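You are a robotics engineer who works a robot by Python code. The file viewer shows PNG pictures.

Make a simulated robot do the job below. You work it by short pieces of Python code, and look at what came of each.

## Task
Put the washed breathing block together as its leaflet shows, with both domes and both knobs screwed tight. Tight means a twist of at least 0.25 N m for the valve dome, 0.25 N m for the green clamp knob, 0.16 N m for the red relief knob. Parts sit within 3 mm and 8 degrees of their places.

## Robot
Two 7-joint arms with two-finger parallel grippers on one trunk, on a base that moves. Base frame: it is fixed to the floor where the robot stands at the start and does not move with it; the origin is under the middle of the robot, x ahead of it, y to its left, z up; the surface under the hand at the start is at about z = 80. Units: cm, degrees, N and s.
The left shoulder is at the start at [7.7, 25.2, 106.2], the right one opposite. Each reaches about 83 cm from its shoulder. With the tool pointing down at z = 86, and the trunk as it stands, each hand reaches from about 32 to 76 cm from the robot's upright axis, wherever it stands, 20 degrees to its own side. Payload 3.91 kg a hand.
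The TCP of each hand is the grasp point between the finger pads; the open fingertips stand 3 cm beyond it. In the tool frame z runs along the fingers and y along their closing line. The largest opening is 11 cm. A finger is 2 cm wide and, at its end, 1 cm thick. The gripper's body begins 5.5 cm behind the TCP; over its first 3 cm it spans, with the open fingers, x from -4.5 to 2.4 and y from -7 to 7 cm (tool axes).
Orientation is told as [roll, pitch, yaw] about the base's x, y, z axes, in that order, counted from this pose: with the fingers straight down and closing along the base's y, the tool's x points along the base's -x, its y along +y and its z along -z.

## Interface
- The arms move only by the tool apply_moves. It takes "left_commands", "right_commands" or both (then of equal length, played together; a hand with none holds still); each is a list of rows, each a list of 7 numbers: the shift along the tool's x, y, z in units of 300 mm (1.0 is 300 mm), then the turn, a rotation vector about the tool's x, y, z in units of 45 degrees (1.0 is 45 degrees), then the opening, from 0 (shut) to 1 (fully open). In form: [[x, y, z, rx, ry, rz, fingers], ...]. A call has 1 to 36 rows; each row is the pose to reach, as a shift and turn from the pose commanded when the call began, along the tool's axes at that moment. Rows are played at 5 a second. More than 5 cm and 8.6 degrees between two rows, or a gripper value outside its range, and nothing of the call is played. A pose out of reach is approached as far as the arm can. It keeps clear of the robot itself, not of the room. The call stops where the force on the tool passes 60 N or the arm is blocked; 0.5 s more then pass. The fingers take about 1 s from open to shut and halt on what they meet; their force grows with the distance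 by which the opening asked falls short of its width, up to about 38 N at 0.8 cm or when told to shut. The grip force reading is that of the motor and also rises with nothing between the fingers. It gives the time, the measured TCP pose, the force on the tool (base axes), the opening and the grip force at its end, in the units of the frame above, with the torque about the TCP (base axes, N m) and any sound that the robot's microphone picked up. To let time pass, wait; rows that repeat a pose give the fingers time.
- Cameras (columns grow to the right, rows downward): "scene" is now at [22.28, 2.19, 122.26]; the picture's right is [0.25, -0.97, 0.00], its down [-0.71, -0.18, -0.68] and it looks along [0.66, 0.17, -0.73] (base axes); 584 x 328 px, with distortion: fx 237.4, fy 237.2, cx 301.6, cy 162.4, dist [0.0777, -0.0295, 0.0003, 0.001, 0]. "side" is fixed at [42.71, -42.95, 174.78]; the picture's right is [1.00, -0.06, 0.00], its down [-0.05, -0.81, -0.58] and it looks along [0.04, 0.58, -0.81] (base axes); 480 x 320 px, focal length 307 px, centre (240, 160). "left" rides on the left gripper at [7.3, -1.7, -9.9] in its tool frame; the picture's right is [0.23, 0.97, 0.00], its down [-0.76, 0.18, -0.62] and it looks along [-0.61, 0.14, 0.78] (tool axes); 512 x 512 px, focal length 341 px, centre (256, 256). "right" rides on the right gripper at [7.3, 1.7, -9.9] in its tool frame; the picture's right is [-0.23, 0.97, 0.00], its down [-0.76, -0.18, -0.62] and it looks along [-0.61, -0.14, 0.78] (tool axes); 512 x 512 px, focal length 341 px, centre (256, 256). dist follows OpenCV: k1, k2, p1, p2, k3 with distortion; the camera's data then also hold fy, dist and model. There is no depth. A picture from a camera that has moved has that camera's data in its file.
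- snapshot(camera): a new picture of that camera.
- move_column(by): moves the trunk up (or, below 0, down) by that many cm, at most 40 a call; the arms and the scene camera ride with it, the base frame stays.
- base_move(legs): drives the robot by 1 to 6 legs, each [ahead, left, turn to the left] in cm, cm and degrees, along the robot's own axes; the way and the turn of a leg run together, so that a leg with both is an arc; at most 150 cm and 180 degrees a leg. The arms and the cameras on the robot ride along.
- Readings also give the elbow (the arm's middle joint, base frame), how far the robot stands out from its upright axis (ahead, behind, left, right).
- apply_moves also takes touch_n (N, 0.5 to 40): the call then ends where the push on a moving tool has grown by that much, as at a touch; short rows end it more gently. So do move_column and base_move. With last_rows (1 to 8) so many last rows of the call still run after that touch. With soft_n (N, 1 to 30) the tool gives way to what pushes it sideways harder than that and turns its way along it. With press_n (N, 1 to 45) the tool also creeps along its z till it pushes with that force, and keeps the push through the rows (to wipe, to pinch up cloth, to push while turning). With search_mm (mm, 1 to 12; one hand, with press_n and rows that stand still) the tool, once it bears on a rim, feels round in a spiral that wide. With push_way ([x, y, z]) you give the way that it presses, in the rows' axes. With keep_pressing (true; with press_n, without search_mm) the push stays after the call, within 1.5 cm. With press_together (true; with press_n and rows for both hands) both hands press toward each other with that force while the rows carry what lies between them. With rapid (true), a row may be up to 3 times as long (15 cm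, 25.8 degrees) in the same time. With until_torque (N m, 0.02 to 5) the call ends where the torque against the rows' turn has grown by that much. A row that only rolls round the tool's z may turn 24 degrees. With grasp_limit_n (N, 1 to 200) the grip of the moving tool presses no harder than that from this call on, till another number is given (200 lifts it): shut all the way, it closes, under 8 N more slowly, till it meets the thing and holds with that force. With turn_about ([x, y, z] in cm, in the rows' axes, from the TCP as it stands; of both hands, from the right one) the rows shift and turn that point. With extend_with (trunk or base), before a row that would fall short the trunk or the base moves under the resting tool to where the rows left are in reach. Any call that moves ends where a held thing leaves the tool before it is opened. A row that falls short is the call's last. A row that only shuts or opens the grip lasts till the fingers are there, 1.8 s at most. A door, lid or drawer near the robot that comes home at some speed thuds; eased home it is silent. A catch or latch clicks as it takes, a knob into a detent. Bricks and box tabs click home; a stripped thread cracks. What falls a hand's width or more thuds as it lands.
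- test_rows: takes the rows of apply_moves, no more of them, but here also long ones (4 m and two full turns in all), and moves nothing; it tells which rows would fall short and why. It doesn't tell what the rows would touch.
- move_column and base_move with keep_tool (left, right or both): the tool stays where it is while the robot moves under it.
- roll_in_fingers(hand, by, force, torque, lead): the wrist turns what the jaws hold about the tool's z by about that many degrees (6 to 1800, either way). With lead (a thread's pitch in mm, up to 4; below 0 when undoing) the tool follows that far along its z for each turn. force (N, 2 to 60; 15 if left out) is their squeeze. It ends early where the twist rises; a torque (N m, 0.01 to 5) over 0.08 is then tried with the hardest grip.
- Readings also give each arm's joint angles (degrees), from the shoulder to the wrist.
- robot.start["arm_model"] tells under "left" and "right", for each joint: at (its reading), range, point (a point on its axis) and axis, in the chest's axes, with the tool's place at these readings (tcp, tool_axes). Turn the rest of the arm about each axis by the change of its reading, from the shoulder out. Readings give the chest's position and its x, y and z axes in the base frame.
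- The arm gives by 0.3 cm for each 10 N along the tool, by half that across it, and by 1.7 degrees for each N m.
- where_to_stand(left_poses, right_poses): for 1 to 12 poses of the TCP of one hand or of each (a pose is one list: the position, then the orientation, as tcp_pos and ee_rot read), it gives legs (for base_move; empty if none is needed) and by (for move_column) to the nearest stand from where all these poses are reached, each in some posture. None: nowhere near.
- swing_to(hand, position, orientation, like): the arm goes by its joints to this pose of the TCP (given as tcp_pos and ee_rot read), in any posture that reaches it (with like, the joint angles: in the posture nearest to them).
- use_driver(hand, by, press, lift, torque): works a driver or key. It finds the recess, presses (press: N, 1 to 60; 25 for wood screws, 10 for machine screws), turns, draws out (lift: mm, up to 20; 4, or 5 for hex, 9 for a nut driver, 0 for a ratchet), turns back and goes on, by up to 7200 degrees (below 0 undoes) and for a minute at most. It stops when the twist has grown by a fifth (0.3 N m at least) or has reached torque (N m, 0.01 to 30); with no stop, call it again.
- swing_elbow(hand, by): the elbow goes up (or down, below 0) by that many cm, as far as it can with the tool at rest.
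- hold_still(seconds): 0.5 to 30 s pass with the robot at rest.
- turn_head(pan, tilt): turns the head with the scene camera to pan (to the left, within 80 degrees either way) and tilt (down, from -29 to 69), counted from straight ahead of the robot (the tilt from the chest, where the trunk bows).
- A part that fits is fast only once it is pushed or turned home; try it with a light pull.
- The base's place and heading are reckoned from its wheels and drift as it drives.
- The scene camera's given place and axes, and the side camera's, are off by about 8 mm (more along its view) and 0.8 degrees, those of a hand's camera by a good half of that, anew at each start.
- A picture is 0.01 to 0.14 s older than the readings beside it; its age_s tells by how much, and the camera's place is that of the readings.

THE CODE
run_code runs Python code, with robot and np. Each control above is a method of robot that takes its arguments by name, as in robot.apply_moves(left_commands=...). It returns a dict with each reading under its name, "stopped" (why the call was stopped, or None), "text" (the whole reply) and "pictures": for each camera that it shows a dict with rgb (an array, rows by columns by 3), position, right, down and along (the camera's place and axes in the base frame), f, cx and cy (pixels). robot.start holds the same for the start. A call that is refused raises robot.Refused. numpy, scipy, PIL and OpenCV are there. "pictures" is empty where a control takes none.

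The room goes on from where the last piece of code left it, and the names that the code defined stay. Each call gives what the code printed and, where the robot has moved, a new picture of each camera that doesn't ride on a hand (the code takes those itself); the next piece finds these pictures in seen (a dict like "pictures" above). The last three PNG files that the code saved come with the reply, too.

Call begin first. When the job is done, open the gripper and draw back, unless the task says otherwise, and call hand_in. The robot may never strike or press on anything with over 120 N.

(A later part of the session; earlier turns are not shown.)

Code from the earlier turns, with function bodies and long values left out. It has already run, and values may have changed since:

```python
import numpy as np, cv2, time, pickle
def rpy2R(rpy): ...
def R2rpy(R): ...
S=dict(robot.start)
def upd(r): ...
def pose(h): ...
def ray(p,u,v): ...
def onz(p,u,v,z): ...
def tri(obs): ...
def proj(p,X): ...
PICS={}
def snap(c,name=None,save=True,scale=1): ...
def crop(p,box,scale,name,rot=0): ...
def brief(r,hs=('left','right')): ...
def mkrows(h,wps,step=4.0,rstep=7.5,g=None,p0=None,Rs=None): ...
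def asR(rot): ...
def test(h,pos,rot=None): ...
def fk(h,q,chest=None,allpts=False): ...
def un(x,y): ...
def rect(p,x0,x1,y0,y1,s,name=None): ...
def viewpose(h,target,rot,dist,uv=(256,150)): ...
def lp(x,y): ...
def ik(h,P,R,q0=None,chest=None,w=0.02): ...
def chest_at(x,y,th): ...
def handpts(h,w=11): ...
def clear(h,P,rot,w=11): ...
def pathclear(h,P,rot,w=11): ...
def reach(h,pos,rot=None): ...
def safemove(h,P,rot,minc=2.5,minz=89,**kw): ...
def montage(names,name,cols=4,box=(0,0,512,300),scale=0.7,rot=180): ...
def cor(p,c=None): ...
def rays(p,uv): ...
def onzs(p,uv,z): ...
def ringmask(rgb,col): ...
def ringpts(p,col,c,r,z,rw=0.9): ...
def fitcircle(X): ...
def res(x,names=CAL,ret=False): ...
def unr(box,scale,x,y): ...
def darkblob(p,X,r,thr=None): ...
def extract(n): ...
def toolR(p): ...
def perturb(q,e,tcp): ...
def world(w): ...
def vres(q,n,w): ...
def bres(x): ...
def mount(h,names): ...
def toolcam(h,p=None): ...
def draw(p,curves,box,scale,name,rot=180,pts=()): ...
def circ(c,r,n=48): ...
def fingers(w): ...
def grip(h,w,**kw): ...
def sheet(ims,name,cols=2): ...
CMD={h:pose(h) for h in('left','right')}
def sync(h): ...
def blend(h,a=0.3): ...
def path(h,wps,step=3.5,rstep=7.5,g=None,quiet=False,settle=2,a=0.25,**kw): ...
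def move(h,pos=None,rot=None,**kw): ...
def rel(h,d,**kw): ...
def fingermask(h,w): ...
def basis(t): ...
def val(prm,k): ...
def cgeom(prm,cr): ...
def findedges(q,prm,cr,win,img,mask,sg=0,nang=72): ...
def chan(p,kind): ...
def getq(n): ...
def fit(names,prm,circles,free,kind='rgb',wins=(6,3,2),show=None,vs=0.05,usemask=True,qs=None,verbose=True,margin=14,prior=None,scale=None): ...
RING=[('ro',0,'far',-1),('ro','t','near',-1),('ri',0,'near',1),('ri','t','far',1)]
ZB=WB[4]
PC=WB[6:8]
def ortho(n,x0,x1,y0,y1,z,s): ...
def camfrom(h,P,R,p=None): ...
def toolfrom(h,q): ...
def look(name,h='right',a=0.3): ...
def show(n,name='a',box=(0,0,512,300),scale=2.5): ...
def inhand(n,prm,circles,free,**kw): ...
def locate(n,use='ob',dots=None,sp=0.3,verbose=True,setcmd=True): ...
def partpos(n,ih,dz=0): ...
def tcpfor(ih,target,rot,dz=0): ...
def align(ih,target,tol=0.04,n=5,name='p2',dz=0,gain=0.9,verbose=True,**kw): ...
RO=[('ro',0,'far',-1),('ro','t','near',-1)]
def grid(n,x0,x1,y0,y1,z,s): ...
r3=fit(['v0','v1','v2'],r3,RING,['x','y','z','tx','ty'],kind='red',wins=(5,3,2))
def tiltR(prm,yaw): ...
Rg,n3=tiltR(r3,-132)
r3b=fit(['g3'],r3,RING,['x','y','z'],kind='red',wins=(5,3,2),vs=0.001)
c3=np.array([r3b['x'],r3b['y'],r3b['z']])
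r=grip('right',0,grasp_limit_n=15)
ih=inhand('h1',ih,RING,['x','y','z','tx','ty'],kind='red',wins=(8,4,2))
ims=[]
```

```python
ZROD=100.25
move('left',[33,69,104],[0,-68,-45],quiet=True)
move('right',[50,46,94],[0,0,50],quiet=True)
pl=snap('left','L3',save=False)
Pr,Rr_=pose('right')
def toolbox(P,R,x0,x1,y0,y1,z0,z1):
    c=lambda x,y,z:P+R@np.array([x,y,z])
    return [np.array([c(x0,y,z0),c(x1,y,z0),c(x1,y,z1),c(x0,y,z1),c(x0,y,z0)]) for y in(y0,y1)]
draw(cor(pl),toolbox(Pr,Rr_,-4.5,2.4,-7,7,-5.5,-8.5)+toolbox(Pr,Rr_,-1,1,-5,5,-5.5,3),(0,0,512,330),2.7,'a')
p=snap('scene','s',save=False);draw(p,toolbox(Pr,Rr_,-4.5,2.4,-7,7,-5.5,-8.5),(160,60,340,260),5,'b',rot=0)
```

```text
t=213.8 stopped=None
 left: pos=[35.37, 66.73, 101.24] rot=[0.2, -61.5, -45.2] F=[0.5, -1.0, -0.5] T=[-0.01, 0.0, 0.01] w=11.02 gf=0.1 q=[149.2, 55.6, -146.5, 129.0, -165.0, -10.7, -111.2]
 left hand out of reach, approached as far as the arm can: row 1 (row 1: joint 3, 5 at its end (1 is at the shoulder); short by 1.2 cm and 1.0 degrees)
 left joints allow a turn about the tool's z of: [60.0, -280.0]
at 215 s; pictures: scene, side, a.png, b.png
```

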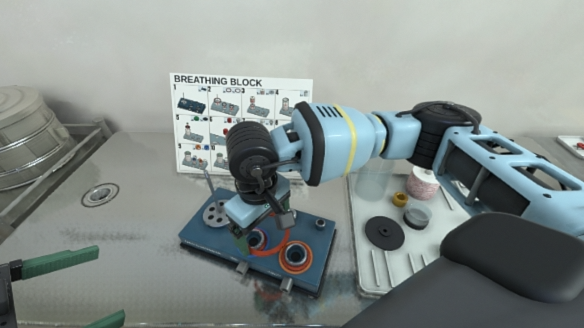

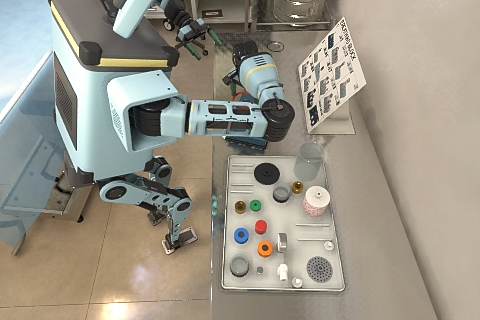

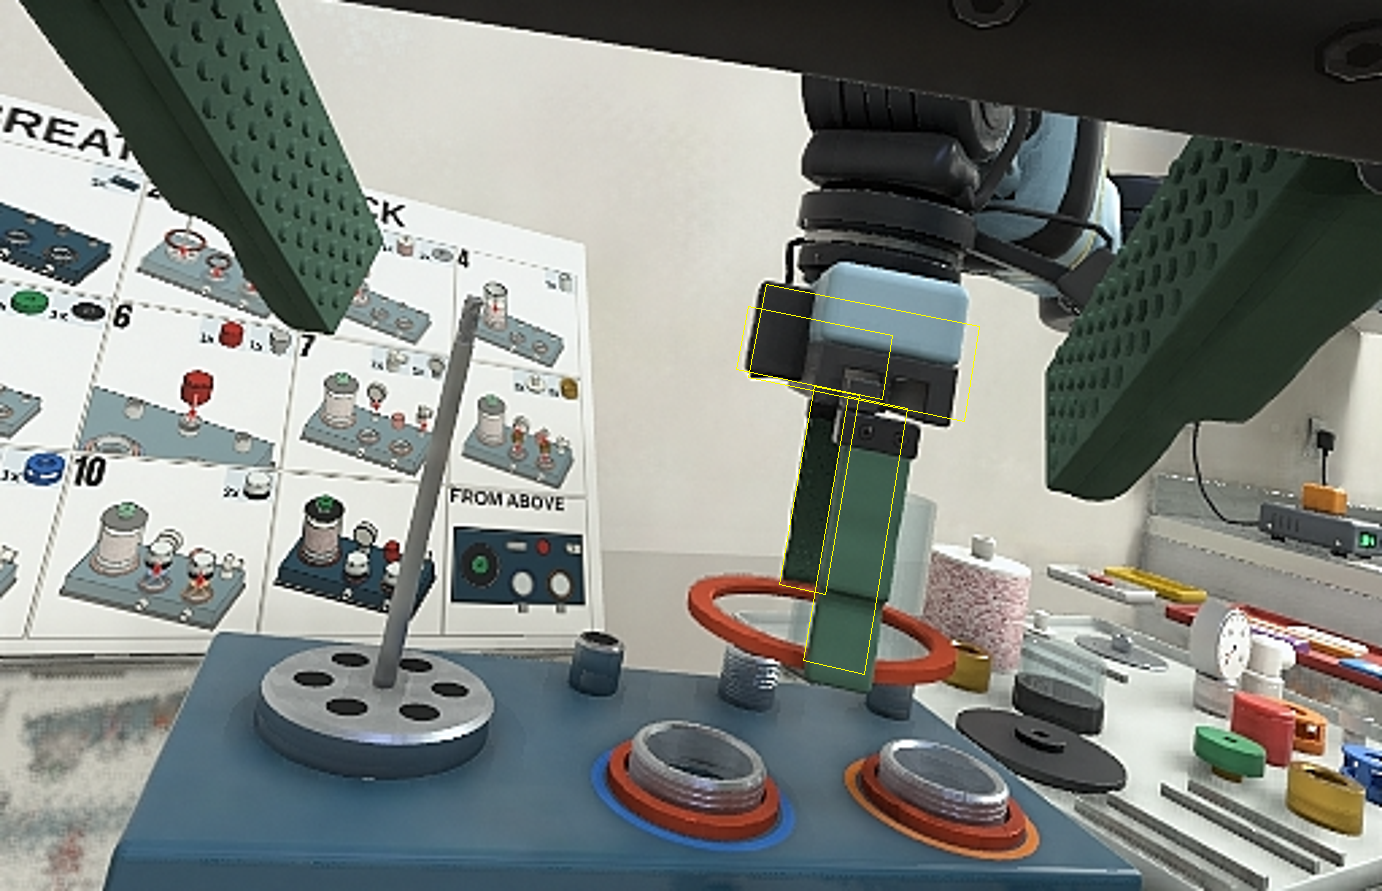

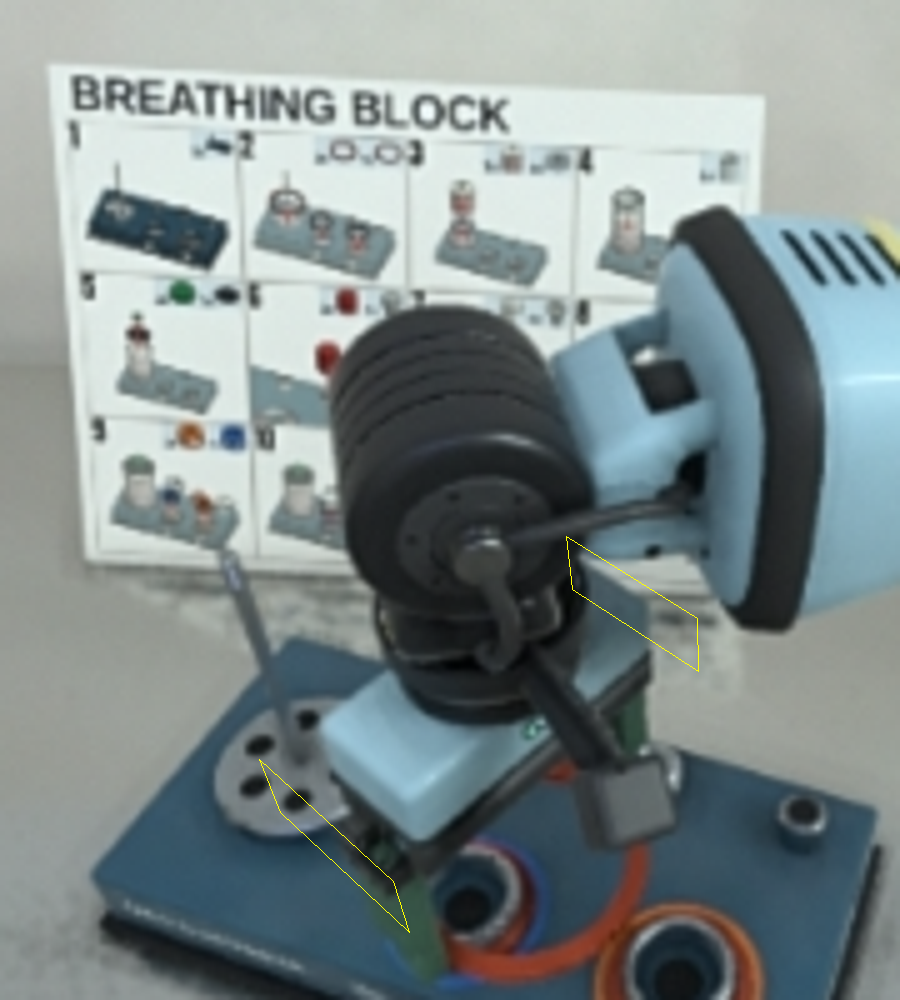

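```python
look('h1');ih=inhand('h1',ih,RING,['x','y','z','tx','ty'],kind='red',wins=(4,2))
PSI=50;Rt=rpy2R([0,-37,PSI]);hd=np.array([np.cos(np.radians(PSI)),np.sin(np.radians(PSI)),0])
def ringc(phi):
    a=np.radians(phi);return np.array([*PC,ZB])+hd*(-4.9+4.9*np.cos(a)-0.22*np.sin(a))+np.array([0,0,4.9*np.sin(a)+0.22*np.cos(a)])
c0=ringc(37);print(c0)
Ptop=tcpfor(ih,[c0[0],c0[1],105],Rt,dz=-0.2);Plow=tcpfor(ih,ringc(6),Rt,dz=-0.2)
move('right',[50,46,107],[0,0,50],step=2.5,quiet=True)
print(reach('right',Ptop,Rt),reach('right',Plow,Rt))
move('right',Ptop,Rt,step=2)
look('p1');locate('p1');show('p1','a');print(partpos('p1',ih,-0.2))
```

```text
{'x': 0.073, 'y': -0.063, 'z': -2.714, 'ro': 4.988, 'ri': 4.133, 't': -0.239, 'tx': 0.024, 'ty': -0.001} n [121] medres px 0.42 maxoff 0.0
[57.88 57.6  87.95]
(True, 'every row is in reach') (True, 'every row is in reach')
t=218.7 stopped=None
 right: pos=[56.54, 56.46, 107.3] rot=[0.0, -36.6, 50.0] F=[-0.3, 0.4, 0.1] T=[0.0, 0.02, 0.01] w=9.82 gf=13.3 q=[115.7, 30.0, -81.7, 108.9, -117.1, 79.6, -119.5]
 left_mean force: [-0.15, -0.17, -0.3]
 right_mean force: [0.42, 0.35, -0.07]
 right joints allow a turn about the tool's z of: [330.0, -60.0]
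locate p1 shift [0. 0. 0.] rot [0. 0. 0.] {} [] res None
[ 57.82  57.67 104.98]
at 219 s; pictures: scene, side, a.png
```

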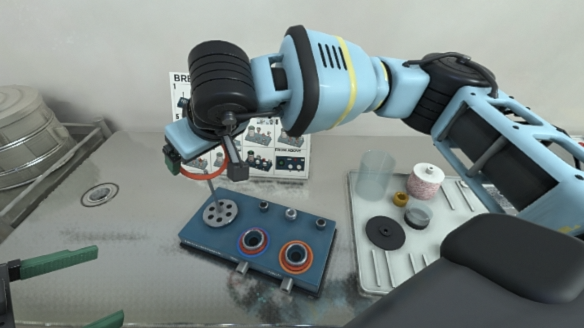

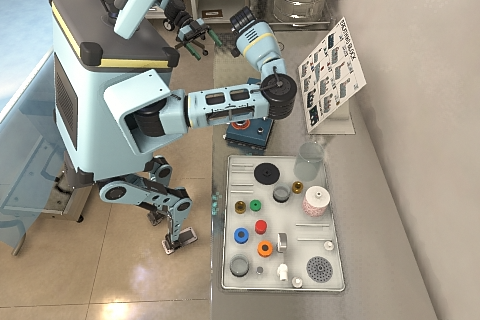

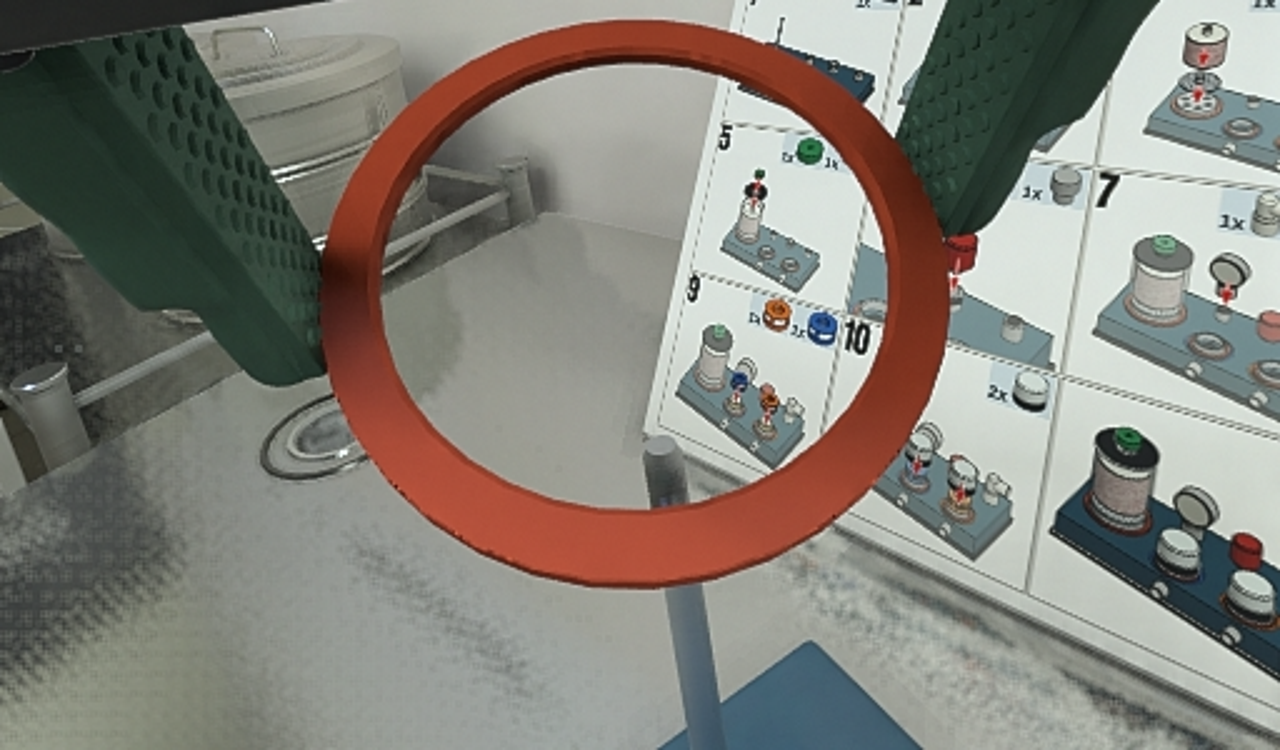

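```python
move('right',tcpfor(ih,[c0[0],c0[1],93],Rt,dz=-0.2),Rt,step=1,touch_n=3)
move('right',tcpfor(ih,c0+[0,0,0.6],Rt,dz=-0.2),Rt,step=0.6,touch_n=3)
look('p1');locate('p1');show('p1','a');print(partpos('p1',ih,-0.2)-c0)
snap('left','L4',save=False);show('L4','b')
```

```text
t=224.0 stopped=None
 right: pos=[56.79, 56.2, 95.33] rot=[-0.1, -36.9, 49.9] F=[-0.3, -0.6, 0.1] T=[-0.02, 0.02, 0.03] w=9.82 gf=13.8 q=[104.1, 30.9, -89.1, 109.4, -132.3, 71.2, -115.0]
 left_mean force: [-0.02, -0.1, 0.32]
 right_mean force: [-0.09, 0.05, -0.21]
 right joints allow a turn about the tool's z of: [330.0, -100.0]
t=226.4 stopped=None
 right: pos=[56.69, 56.29, 90.87] rot=[-0.1, -37.0, 49.9] F=[0.5, 0.1, -0.5] T=[0.01, -0.02, 0.0] w=9.82 gf=12.7 q=[99.8, 30.2, -91.5, 107.1, -137.8, 67.8, -113.7]
 left_mean force: [-0.01, -0.22, -0.03]
 right_mean force: [0.28, -0.15, 0.05]
 right joints allow a turn about the tool's z of: [320.0, -100.0]
locate p1 shift [-0.04 -0.07 -0.06] rot [ 0.   -0.   -0.05] {} ['h0', 'h1', 'h2', 'h3', 'h4', 'h5'] res 0.1
[-0.02 -0.06  0.54]
at 226 s; pictures: scene, side, a.png, b.png
```

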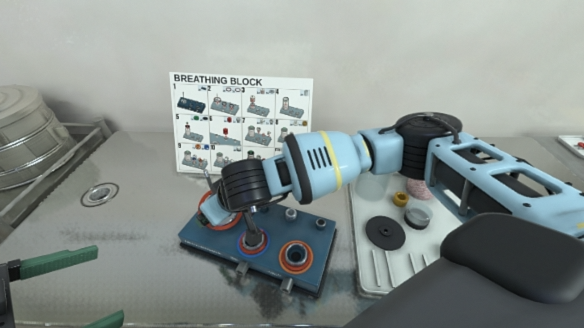

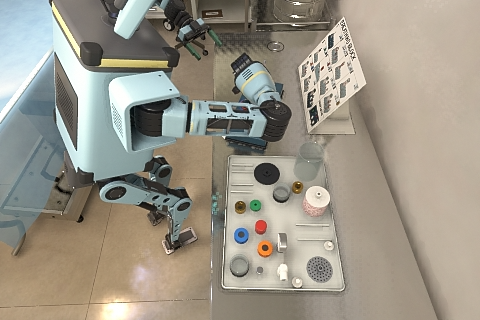

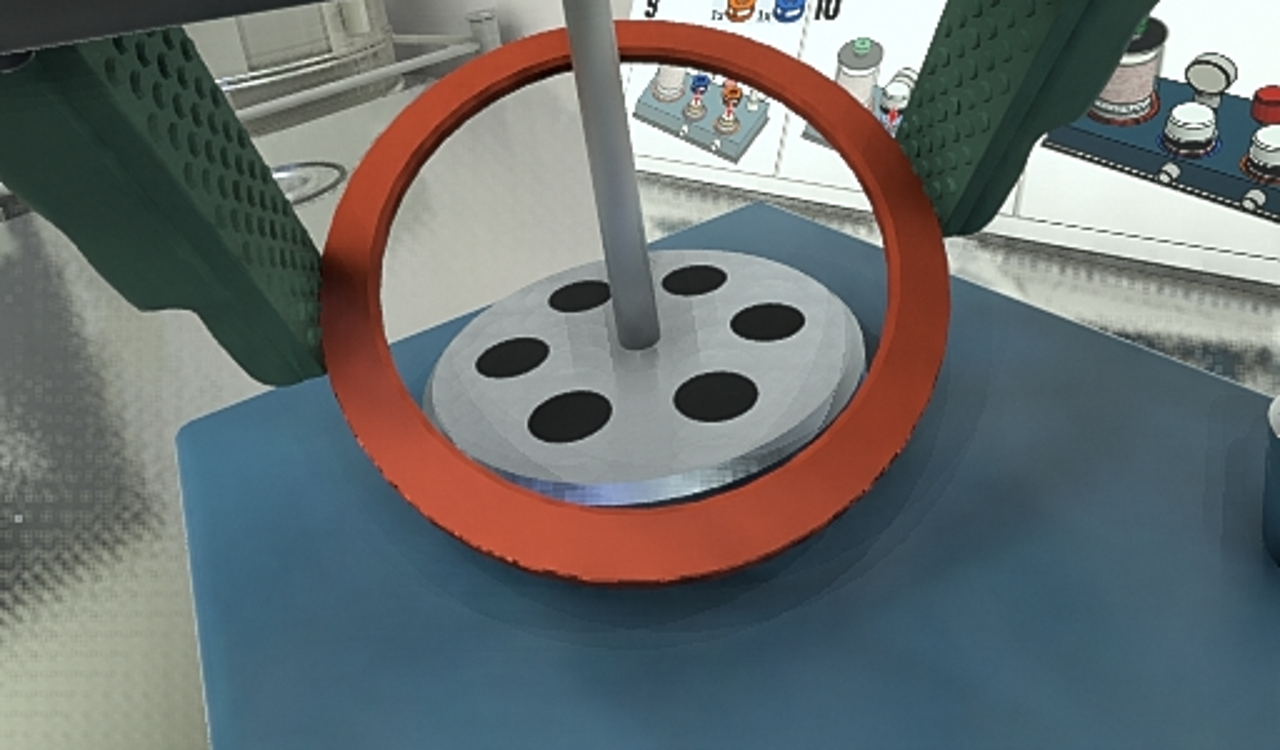

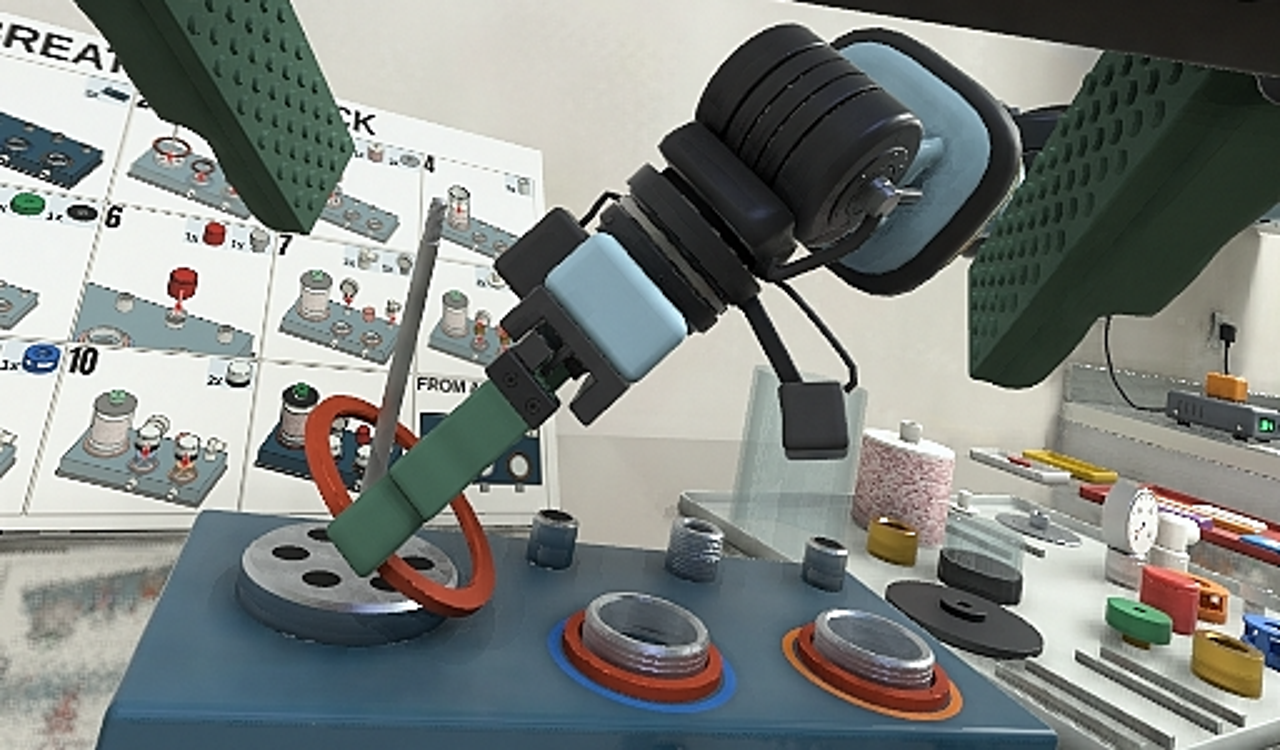

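```python
path('right',[(tcpfor(ih,ringc(f),Rt,dz=-0.2),Rt) for f in np.arange(37,21,-2)],step=0.2,touch_n=10,a=0)
look('p1',a=0);locate('p1');show('p1','a')
ih2=inhand('p1',dict(ih,tx=np.tan(np.radians(14))),RING,['x','y','z','tx','ty'],kind='red',wins=(12,6,3,2));print(partpos('p1',ih2,-0.2)-ringc(23))
snap('left','L4',save=False);show('L4','b')
```

```text
t=228.9 stopped=None
 right: pos=[57.16, 56.83, 89.54] rot=[0.0, -37.0, 49.7] F=[0.7, 0.7, 3.0] T=[0.0, 0.04, -0.04] w=9.82 gf=13.0 q=[98.6, 29.2, -92.0, 104.5, -138.9, 66.0, -114.1]
 left_mean force: [-0.03, 0.59, -0.25]
 right_mean force: [0.63, 0.85, 2.69]
 right joints allow a turn about the tool's z of: [320.0, -100.0]
locate p1 shift [0.03 0.01 0.22] rot [ 0.01 -0.02  0.05] {} ['h0', 'h1', 'h2', 'h3', 'h4', 'h5'] res 0.25
{'x': 0.124, 'y': -0.052, 'z': -2.657, 'ro': 4.988, 'ri': 4.133, 't': -0.239, 'tx': 0.153, 'ty': 0.016} n [104] medres px 0.21 maxoff 0.0
[0.02 0.   0.29]
at 229 s; pictures: scene, side, a.png, b.png
```

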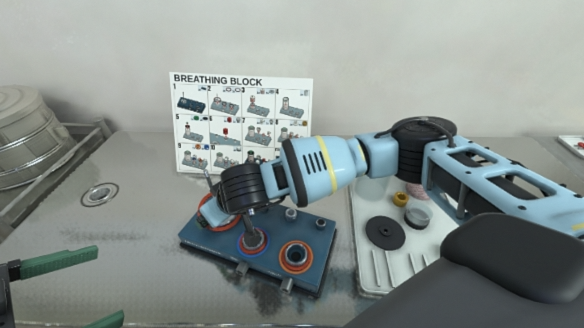

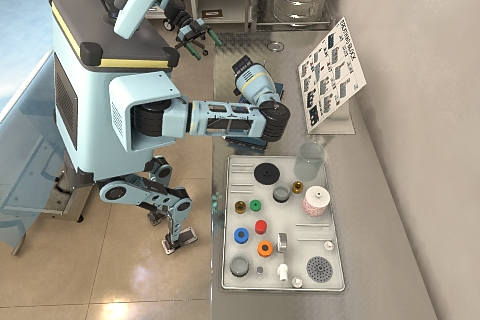

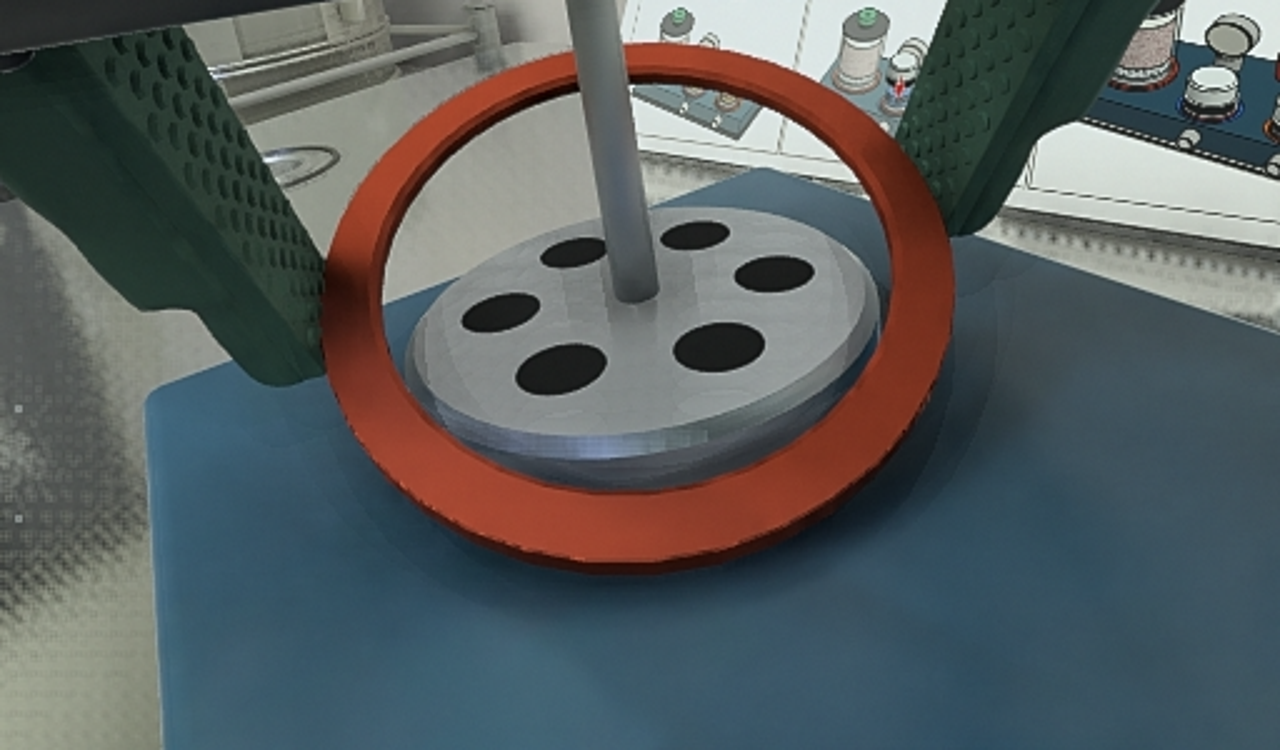

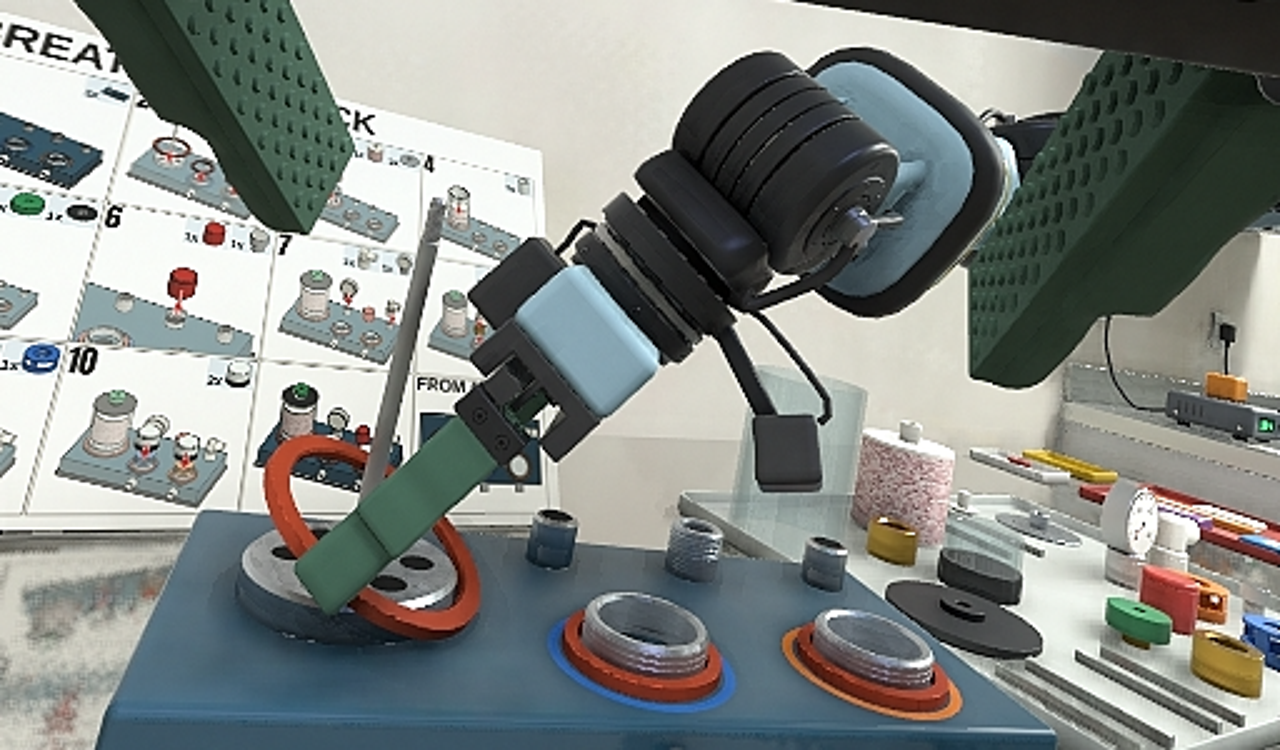

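```python
ihc=dict(ih2,tx=0.15)
path('right',[(tcpfor(ihc,ringc(f),Rt,dz=-0.2),Rt) for f in np.arange(23,12,-1.5)],step=0.2,touch_n=8,a=0)
look('p1',a=0);locate('p1')
ih2=inhand('p1',dict(ih2,tx=np.tan(np.radians(21))),RING,['x','y','z','tx','ty'],kind='red',wins=(12,6,3,2));print(partpos('p1',ih2,-0.2)-ringc(12.5))
show('p1','a');snap('left','L4',save=False);show('L4','b')
```

```text
t=231.3 stopped=None
 right: pos=[57.45, 57.27, 88.25] rot=[-0.1, -37.1, 49.8] F=[2.0, 1.2, 3.6] T=[0.01, 0.04, -0.01] w=9.82 gf=13.6 q=[97.6, 28.6, -92.5, 103.0, -140.1, 64.8, -114.1]
 left_mean force: [-0.04, 0.0, 0.8]
 right_mean force: [1.58, 1.78, 3.32]
 right joints allow a turn about the tool's z of: [320.0, -100.0]
locate p1 shift [ 0.07  0.06 -0.01] rot [ 0.01 -0.01 -0.01] {} ['h0', 'h1', 'h2', 'h3', 'h4', 'h5'] res 0.17
{'x': 0.179, 'y': -0.029, 'z': -2.609, 'ro': 4.988, 'ri': 4.133, 't': -0.239, 'tx': 0.428, 'ty': 0.045} n [82] medres px 0.2 maxoff 0.0
[0.05 0.05 0.04]
at 231 s; pictures: scene, side, a.png, b.png
```

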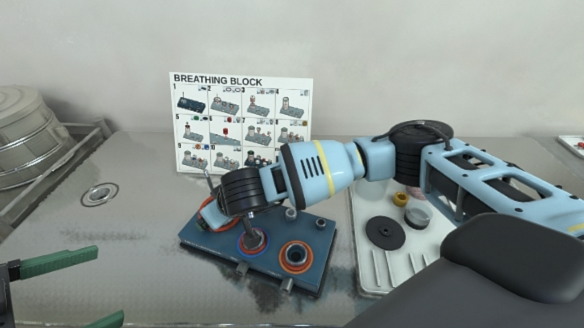

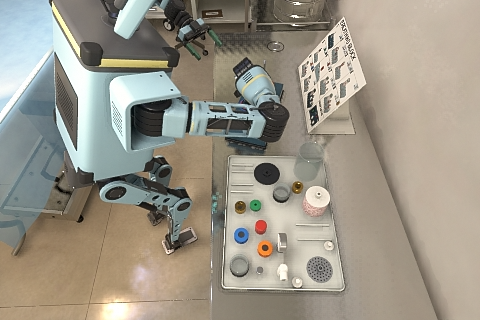

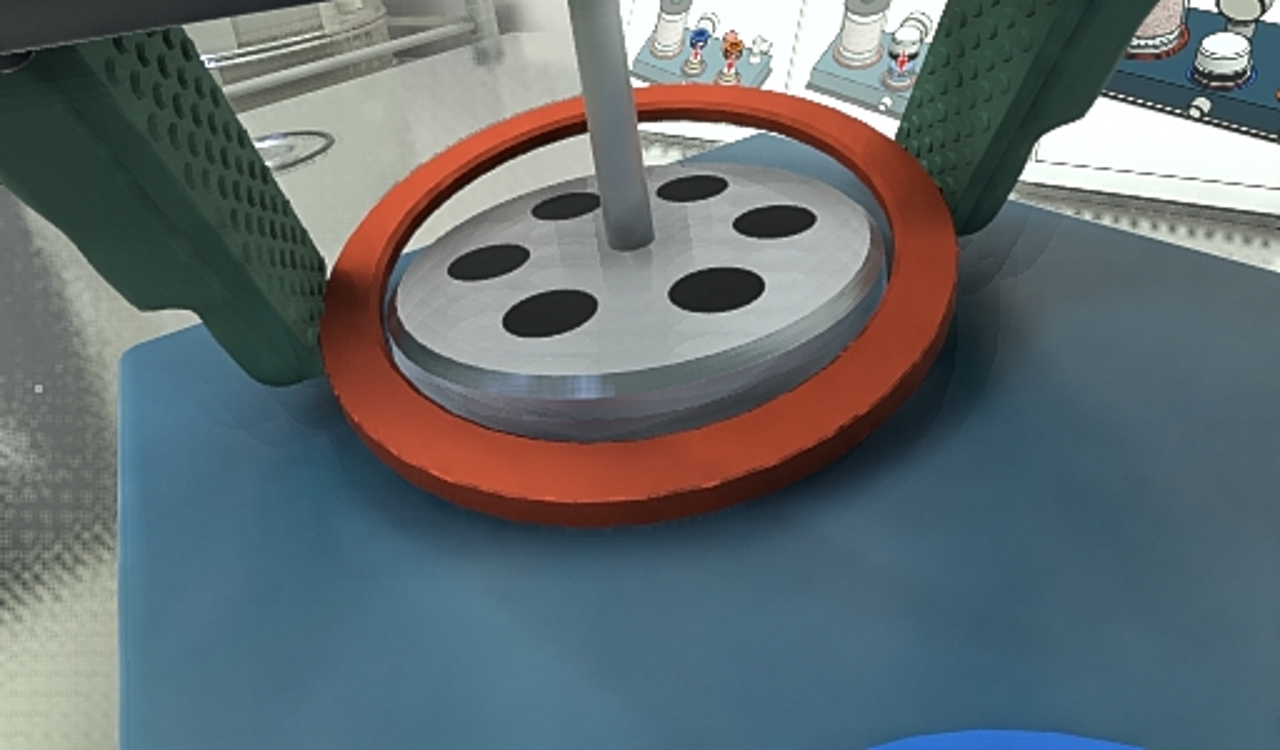

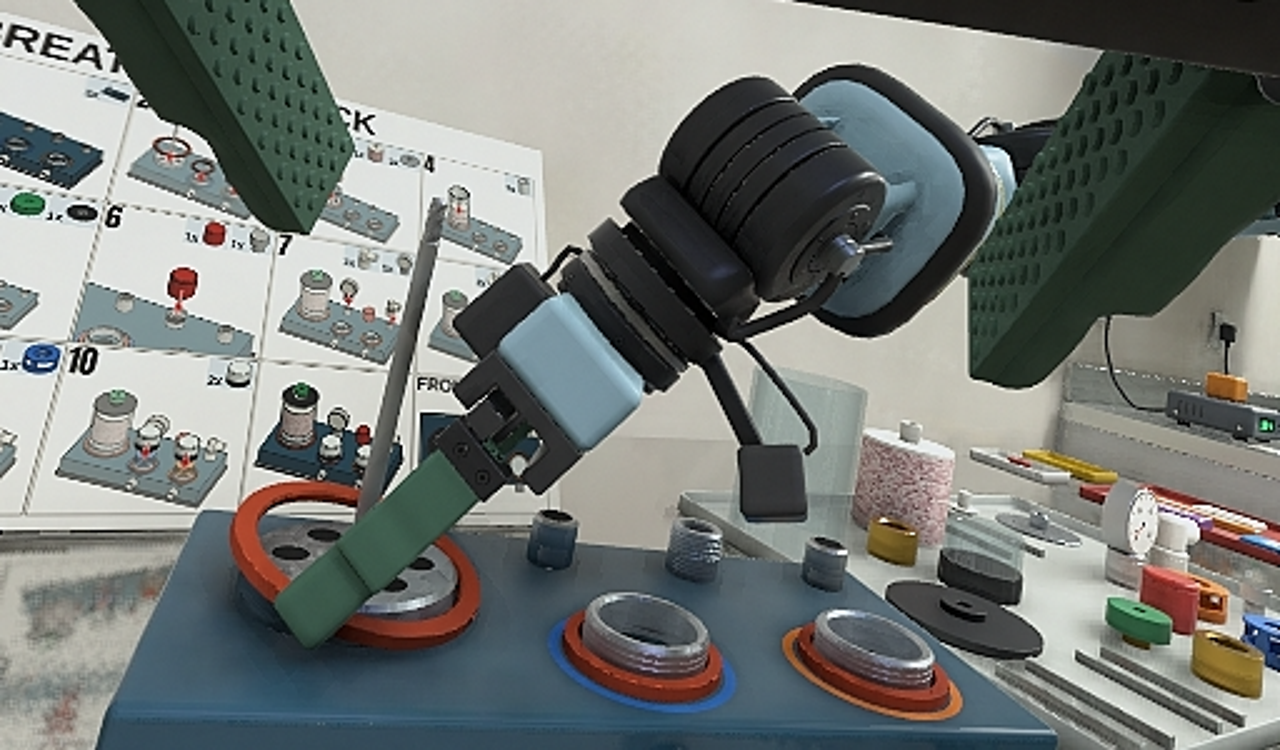

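```python
P,R=PICS['p1']['P'],PICS['p1']['R'];cz=(P+R@np.array([1,0,3]))[2]-ZB;print('corner height',cz)
rel('right',hd*0.06+[0,0,-(cz-0.08)],step=0.1,touch_n=5,a=0)
grip('right',11)
upd(robot.hold_still(seconds=0.5))
look('p1',a=0);show('p1','a');snap('left','L4',save=False);show('L4','b')
```

```text
corner height 0.48855296853938057
t=232.9 stopped=None
 right: pos=[57.5, 57.22, 87.93] rot=[0.0, -37.1, 49.8] F=[-0.3, 0.0, 4.2] T=[0.05, 0.04, 0.01] w=9.83 gf=13.3 q=[97.2, 28.4, -92.7, 102.4, -140.3, 64.3, -114.2]
 left_mean force: [-0.1, 0.01, -0.24]
 right_mean force: [0.11, 0.62, 4.32]
 right joints allow a turn about the tool's z of: [320.0, -100.0]
at 235 s; pictures: scene, side, a.png, b.png
```

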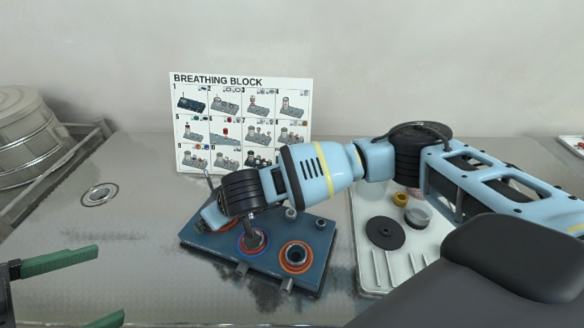

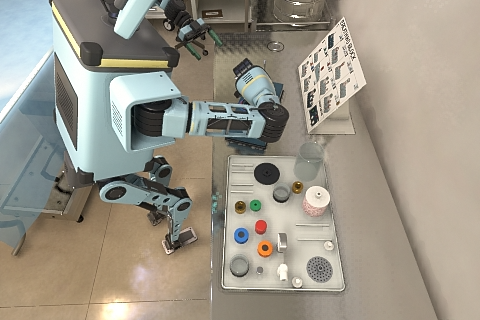

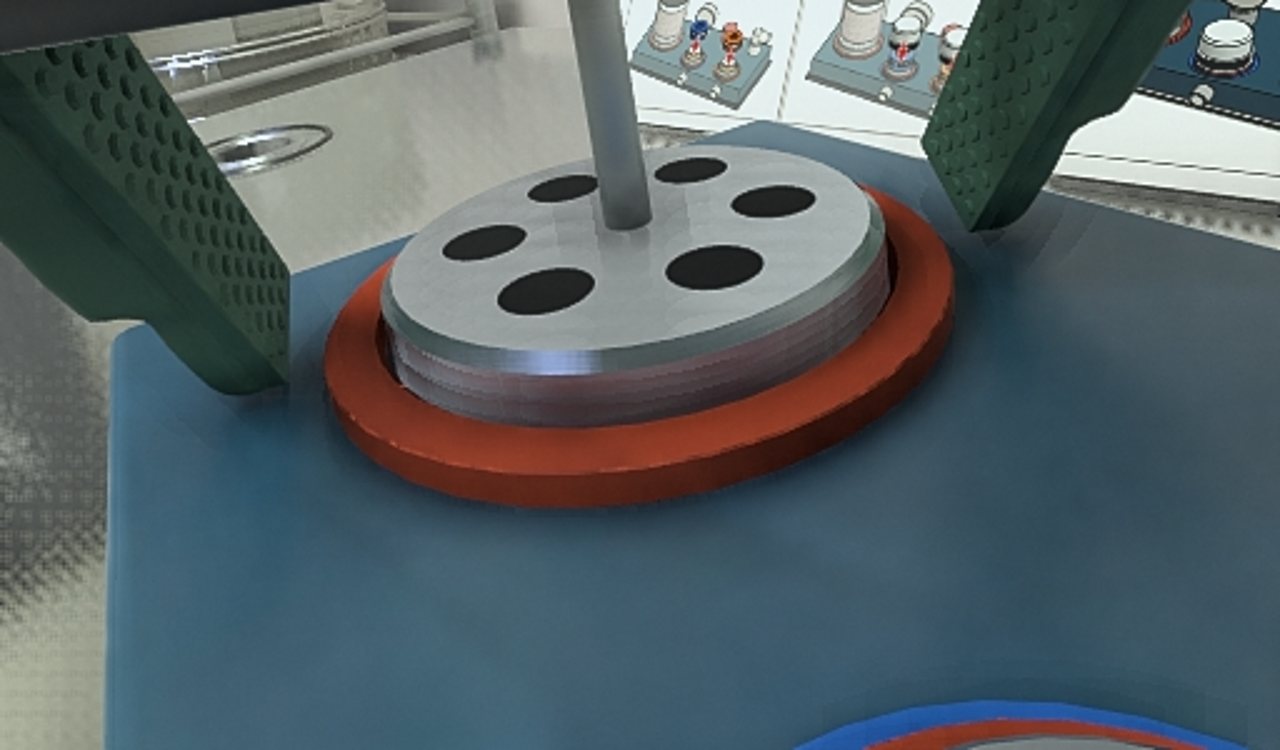

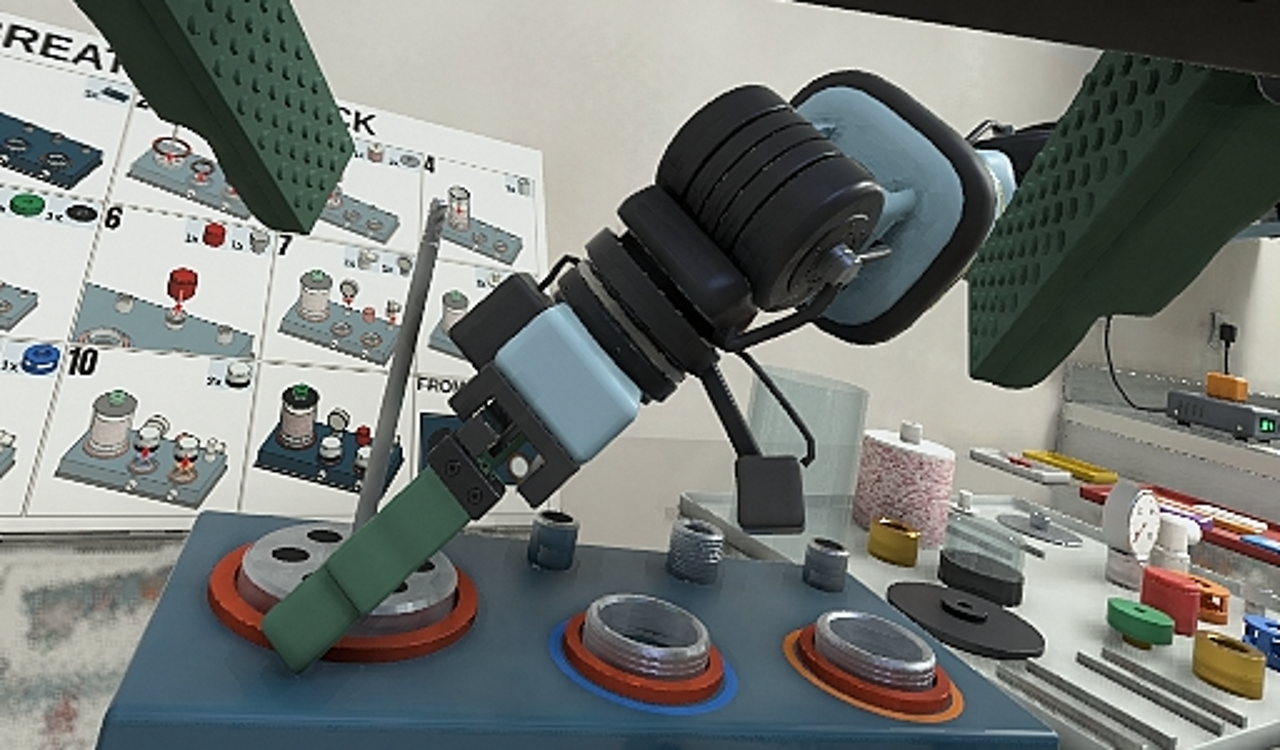

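```python
P,R=CMD['right']
rel('right',-R[:,2]*4+[0,0,1],step=1,quiet=True)
rel('right',-R[:,2]*8+[0,0,3],step=2,quiet=True)
path('right',[([52,48,106],[0,0,40])],quiet=True)
look('k3');locate('k3')
fit(['k3'],dict(r3,x=PC[0],y=PC[1],z=ZB+0.5,tx=0,ty=0,t=-0.4),RO,['x','y','z','tx','ty'],kind='red',wins=(4,2),vs=0.001);print(PC)
path('right',[([58,30,104],[0,0,10]),([62,5,102],[0,0,-25]),([68,-14,96],[0,0,-30])],quiet=True)
look('s0')
move('right',[69,-15,95],[0,0,-75],quiet=True);look('s1')
move('right',[69,-13,91],[0,-30,-72]);look('s2')
montage(['k3','s0','s1','s2'],'a',cols=2,scale=1.4)
```

```text
locate k3 shift [-0.05 -0.03 -0.06] rot [ 0.03 -0.01 -0.01] {'b': 51} ['g', 'e', 'h0', 'h1', 'h2', 'h3', 'h4'] res 0.3
{'x': 58.598, 'y': 58.507, 'z': 85.196, 'ro': 4.988, 'ri': 4.133, 't': -0.4, 'tx': 0.003, 'ty': 0.012} n [66] medres px 0.08 maxoff 0.0
[58.6  58.46]
t=248.0 stopped=None
 right: pos=[68.93, -12.98, 91.12] rot=[0.1, -29.9, -72.0] F=[0.7, 0.0, -0.5] T=[0.02, 0.0, -0.02] w=10.99 gf=0.1 q=[93.3, 99.3, -87.1, 96.5, -118.7, 78.6, -72.8]
 left_mean force: [0.14, -0.14, -0.12]
 right_mean force: [-0.28, 0.06, -0.2]
 right joints allow a turn about the tool's z of: [240.0, -100.0]
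at 248 s; pictures: scene, side, a.png
```

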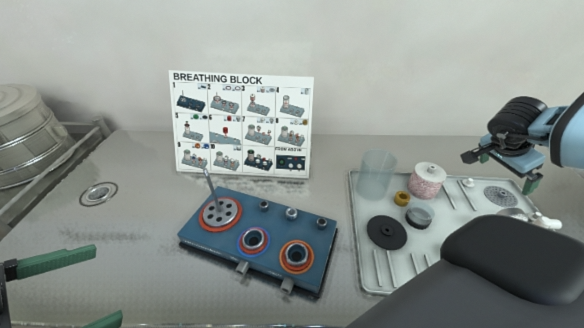

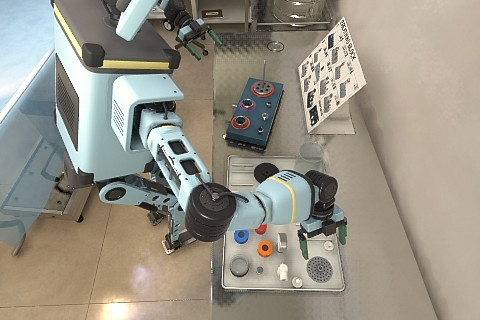

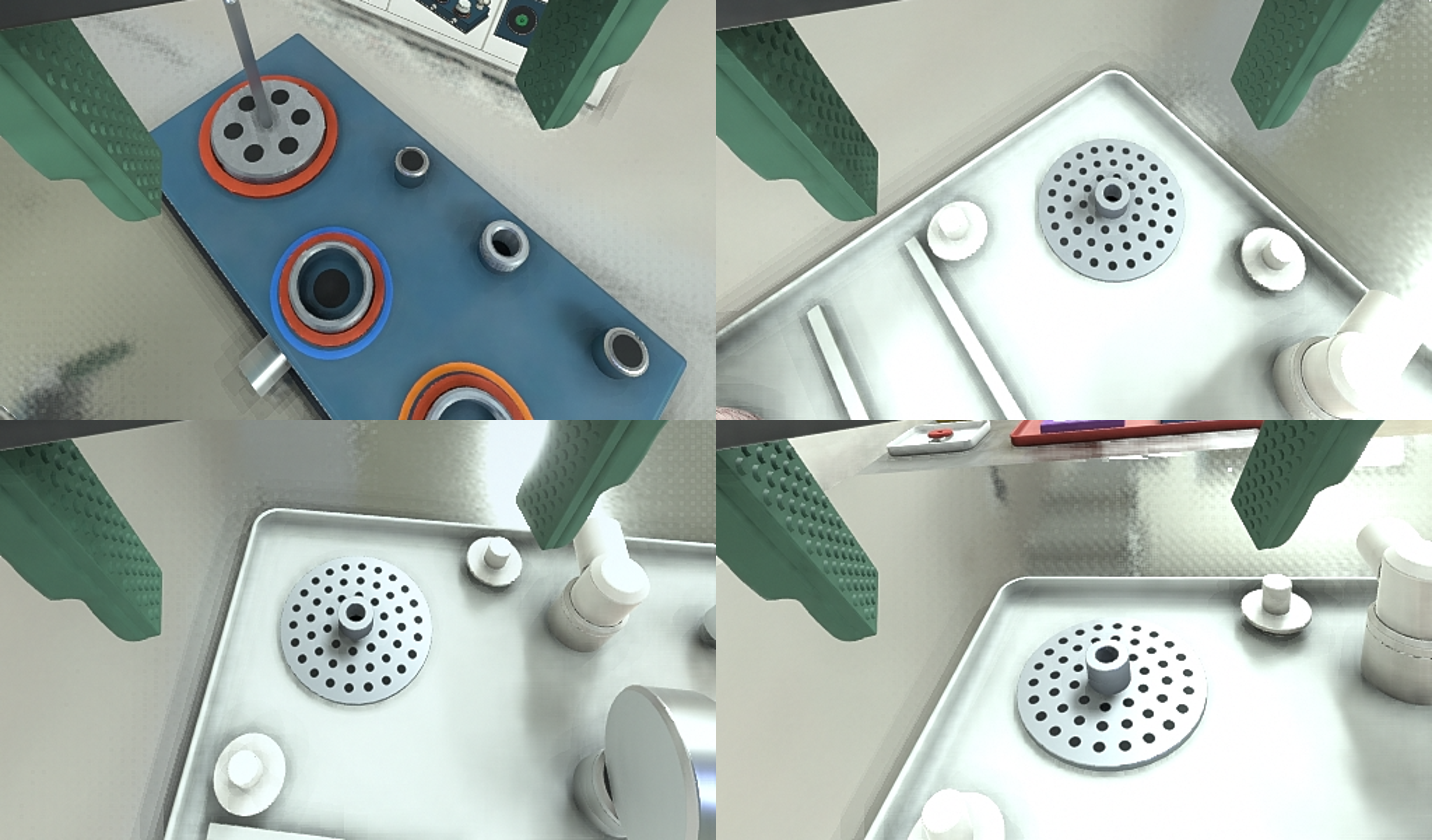

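```python
B=(0,0,512,300)
def pick(n,x,y,sc=1.4,ox=0,oy=0): return (getq(n),*unr(B,sc,x-ox,y-oy))
hub=tri([pick('s0',1112,193,ox=716),pick('s1',356,612,oy=420),pick('s2',1107,654,ox=716,oy=420)]);print(hub)
STR=[('ro',0,'far',1),('ro','t','near',1),('rh','h','far',0),('ri','h','all',1)]
st=fit(['s0','s1','s2'],dict(x=hub[0][0],y=hub[0][1],z=80.7,ro=3.7,t=-0.25,rh=0.85,ri=0.48,h=hub[0][2]-80.7),STR[:2],['x','y','z','ro','t'],kind='gray',wins=(8,4,2))
st['h']=hub[0][2]-st['z']
st=fit(['s0','s1','s2'],st,STR,['x','y','z','ro','t','rh','ri','h'],kind='gray',wins=(2,1.5),show='a')
d1=tri([pick('s0',955,219,ox=716),pick('s1',243,770,oy=420)]);d2=tri([pick('s0',1277,249,ox=716),pick('s1',497,547,oy=420),pick('s2',1276,583,ox=716,oy=420)]);print('discs',d1,d2)
print('elbow top',tri([pick('s1',617,578,oy=420),pick('v1',1097,38,ox=716),pick('v2',210,460,oy=420)]))
print('gauge top',tri([pick('v0',522,192),pick('v1',1093,125,ox=716),pick('v2',281,523,oy=420)]))
print('cart hub',tri([pick('v0',181,123),pick('v1',748,380,ox=716),pick('t3',198,383,sc=0.95,oy=285)]))
```

```text
(array([ 69.07, -17.66,  81.96]), [0.06, 0.02, 0.05])
{'x': 69.051, 'y': -17.711, 'z': 80.661, 'ro': 3.373, 't': -1.116, 'rh': 0.85, 'ri': 0.48, 'h': np.float64(1.258)} n [33, 29, 39] medres px 0.46 maxoff 0.03
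{'x': 69.052, 'y': -17.704, 'z': 80.659, 'ro': 3.384, 't': -1.116, 'rh': 0.88, 'ri': 0.478, 'h': 1.23} n [139, 131, 127] medres px 0.13 maxoff 0.06
discs (array([ 73.49, -10.89,  81.83]), [0.09, 0.09]) (array([ 61.73, -21.05,  82.73]), [0.1, 0.11, 0.02])
elbow top (array([ 57.46, -18.09,  85.27]), [0.13, 0.16, 0.25])
gauge top (array([58.37, -9.11, 88.37]), [0.48, 0.39, 0.27])
cart hub (array([71.05,  3.37, 89.86]), [0.05, 0.09, 0.05])
at 248 s; pictures: a.png
```

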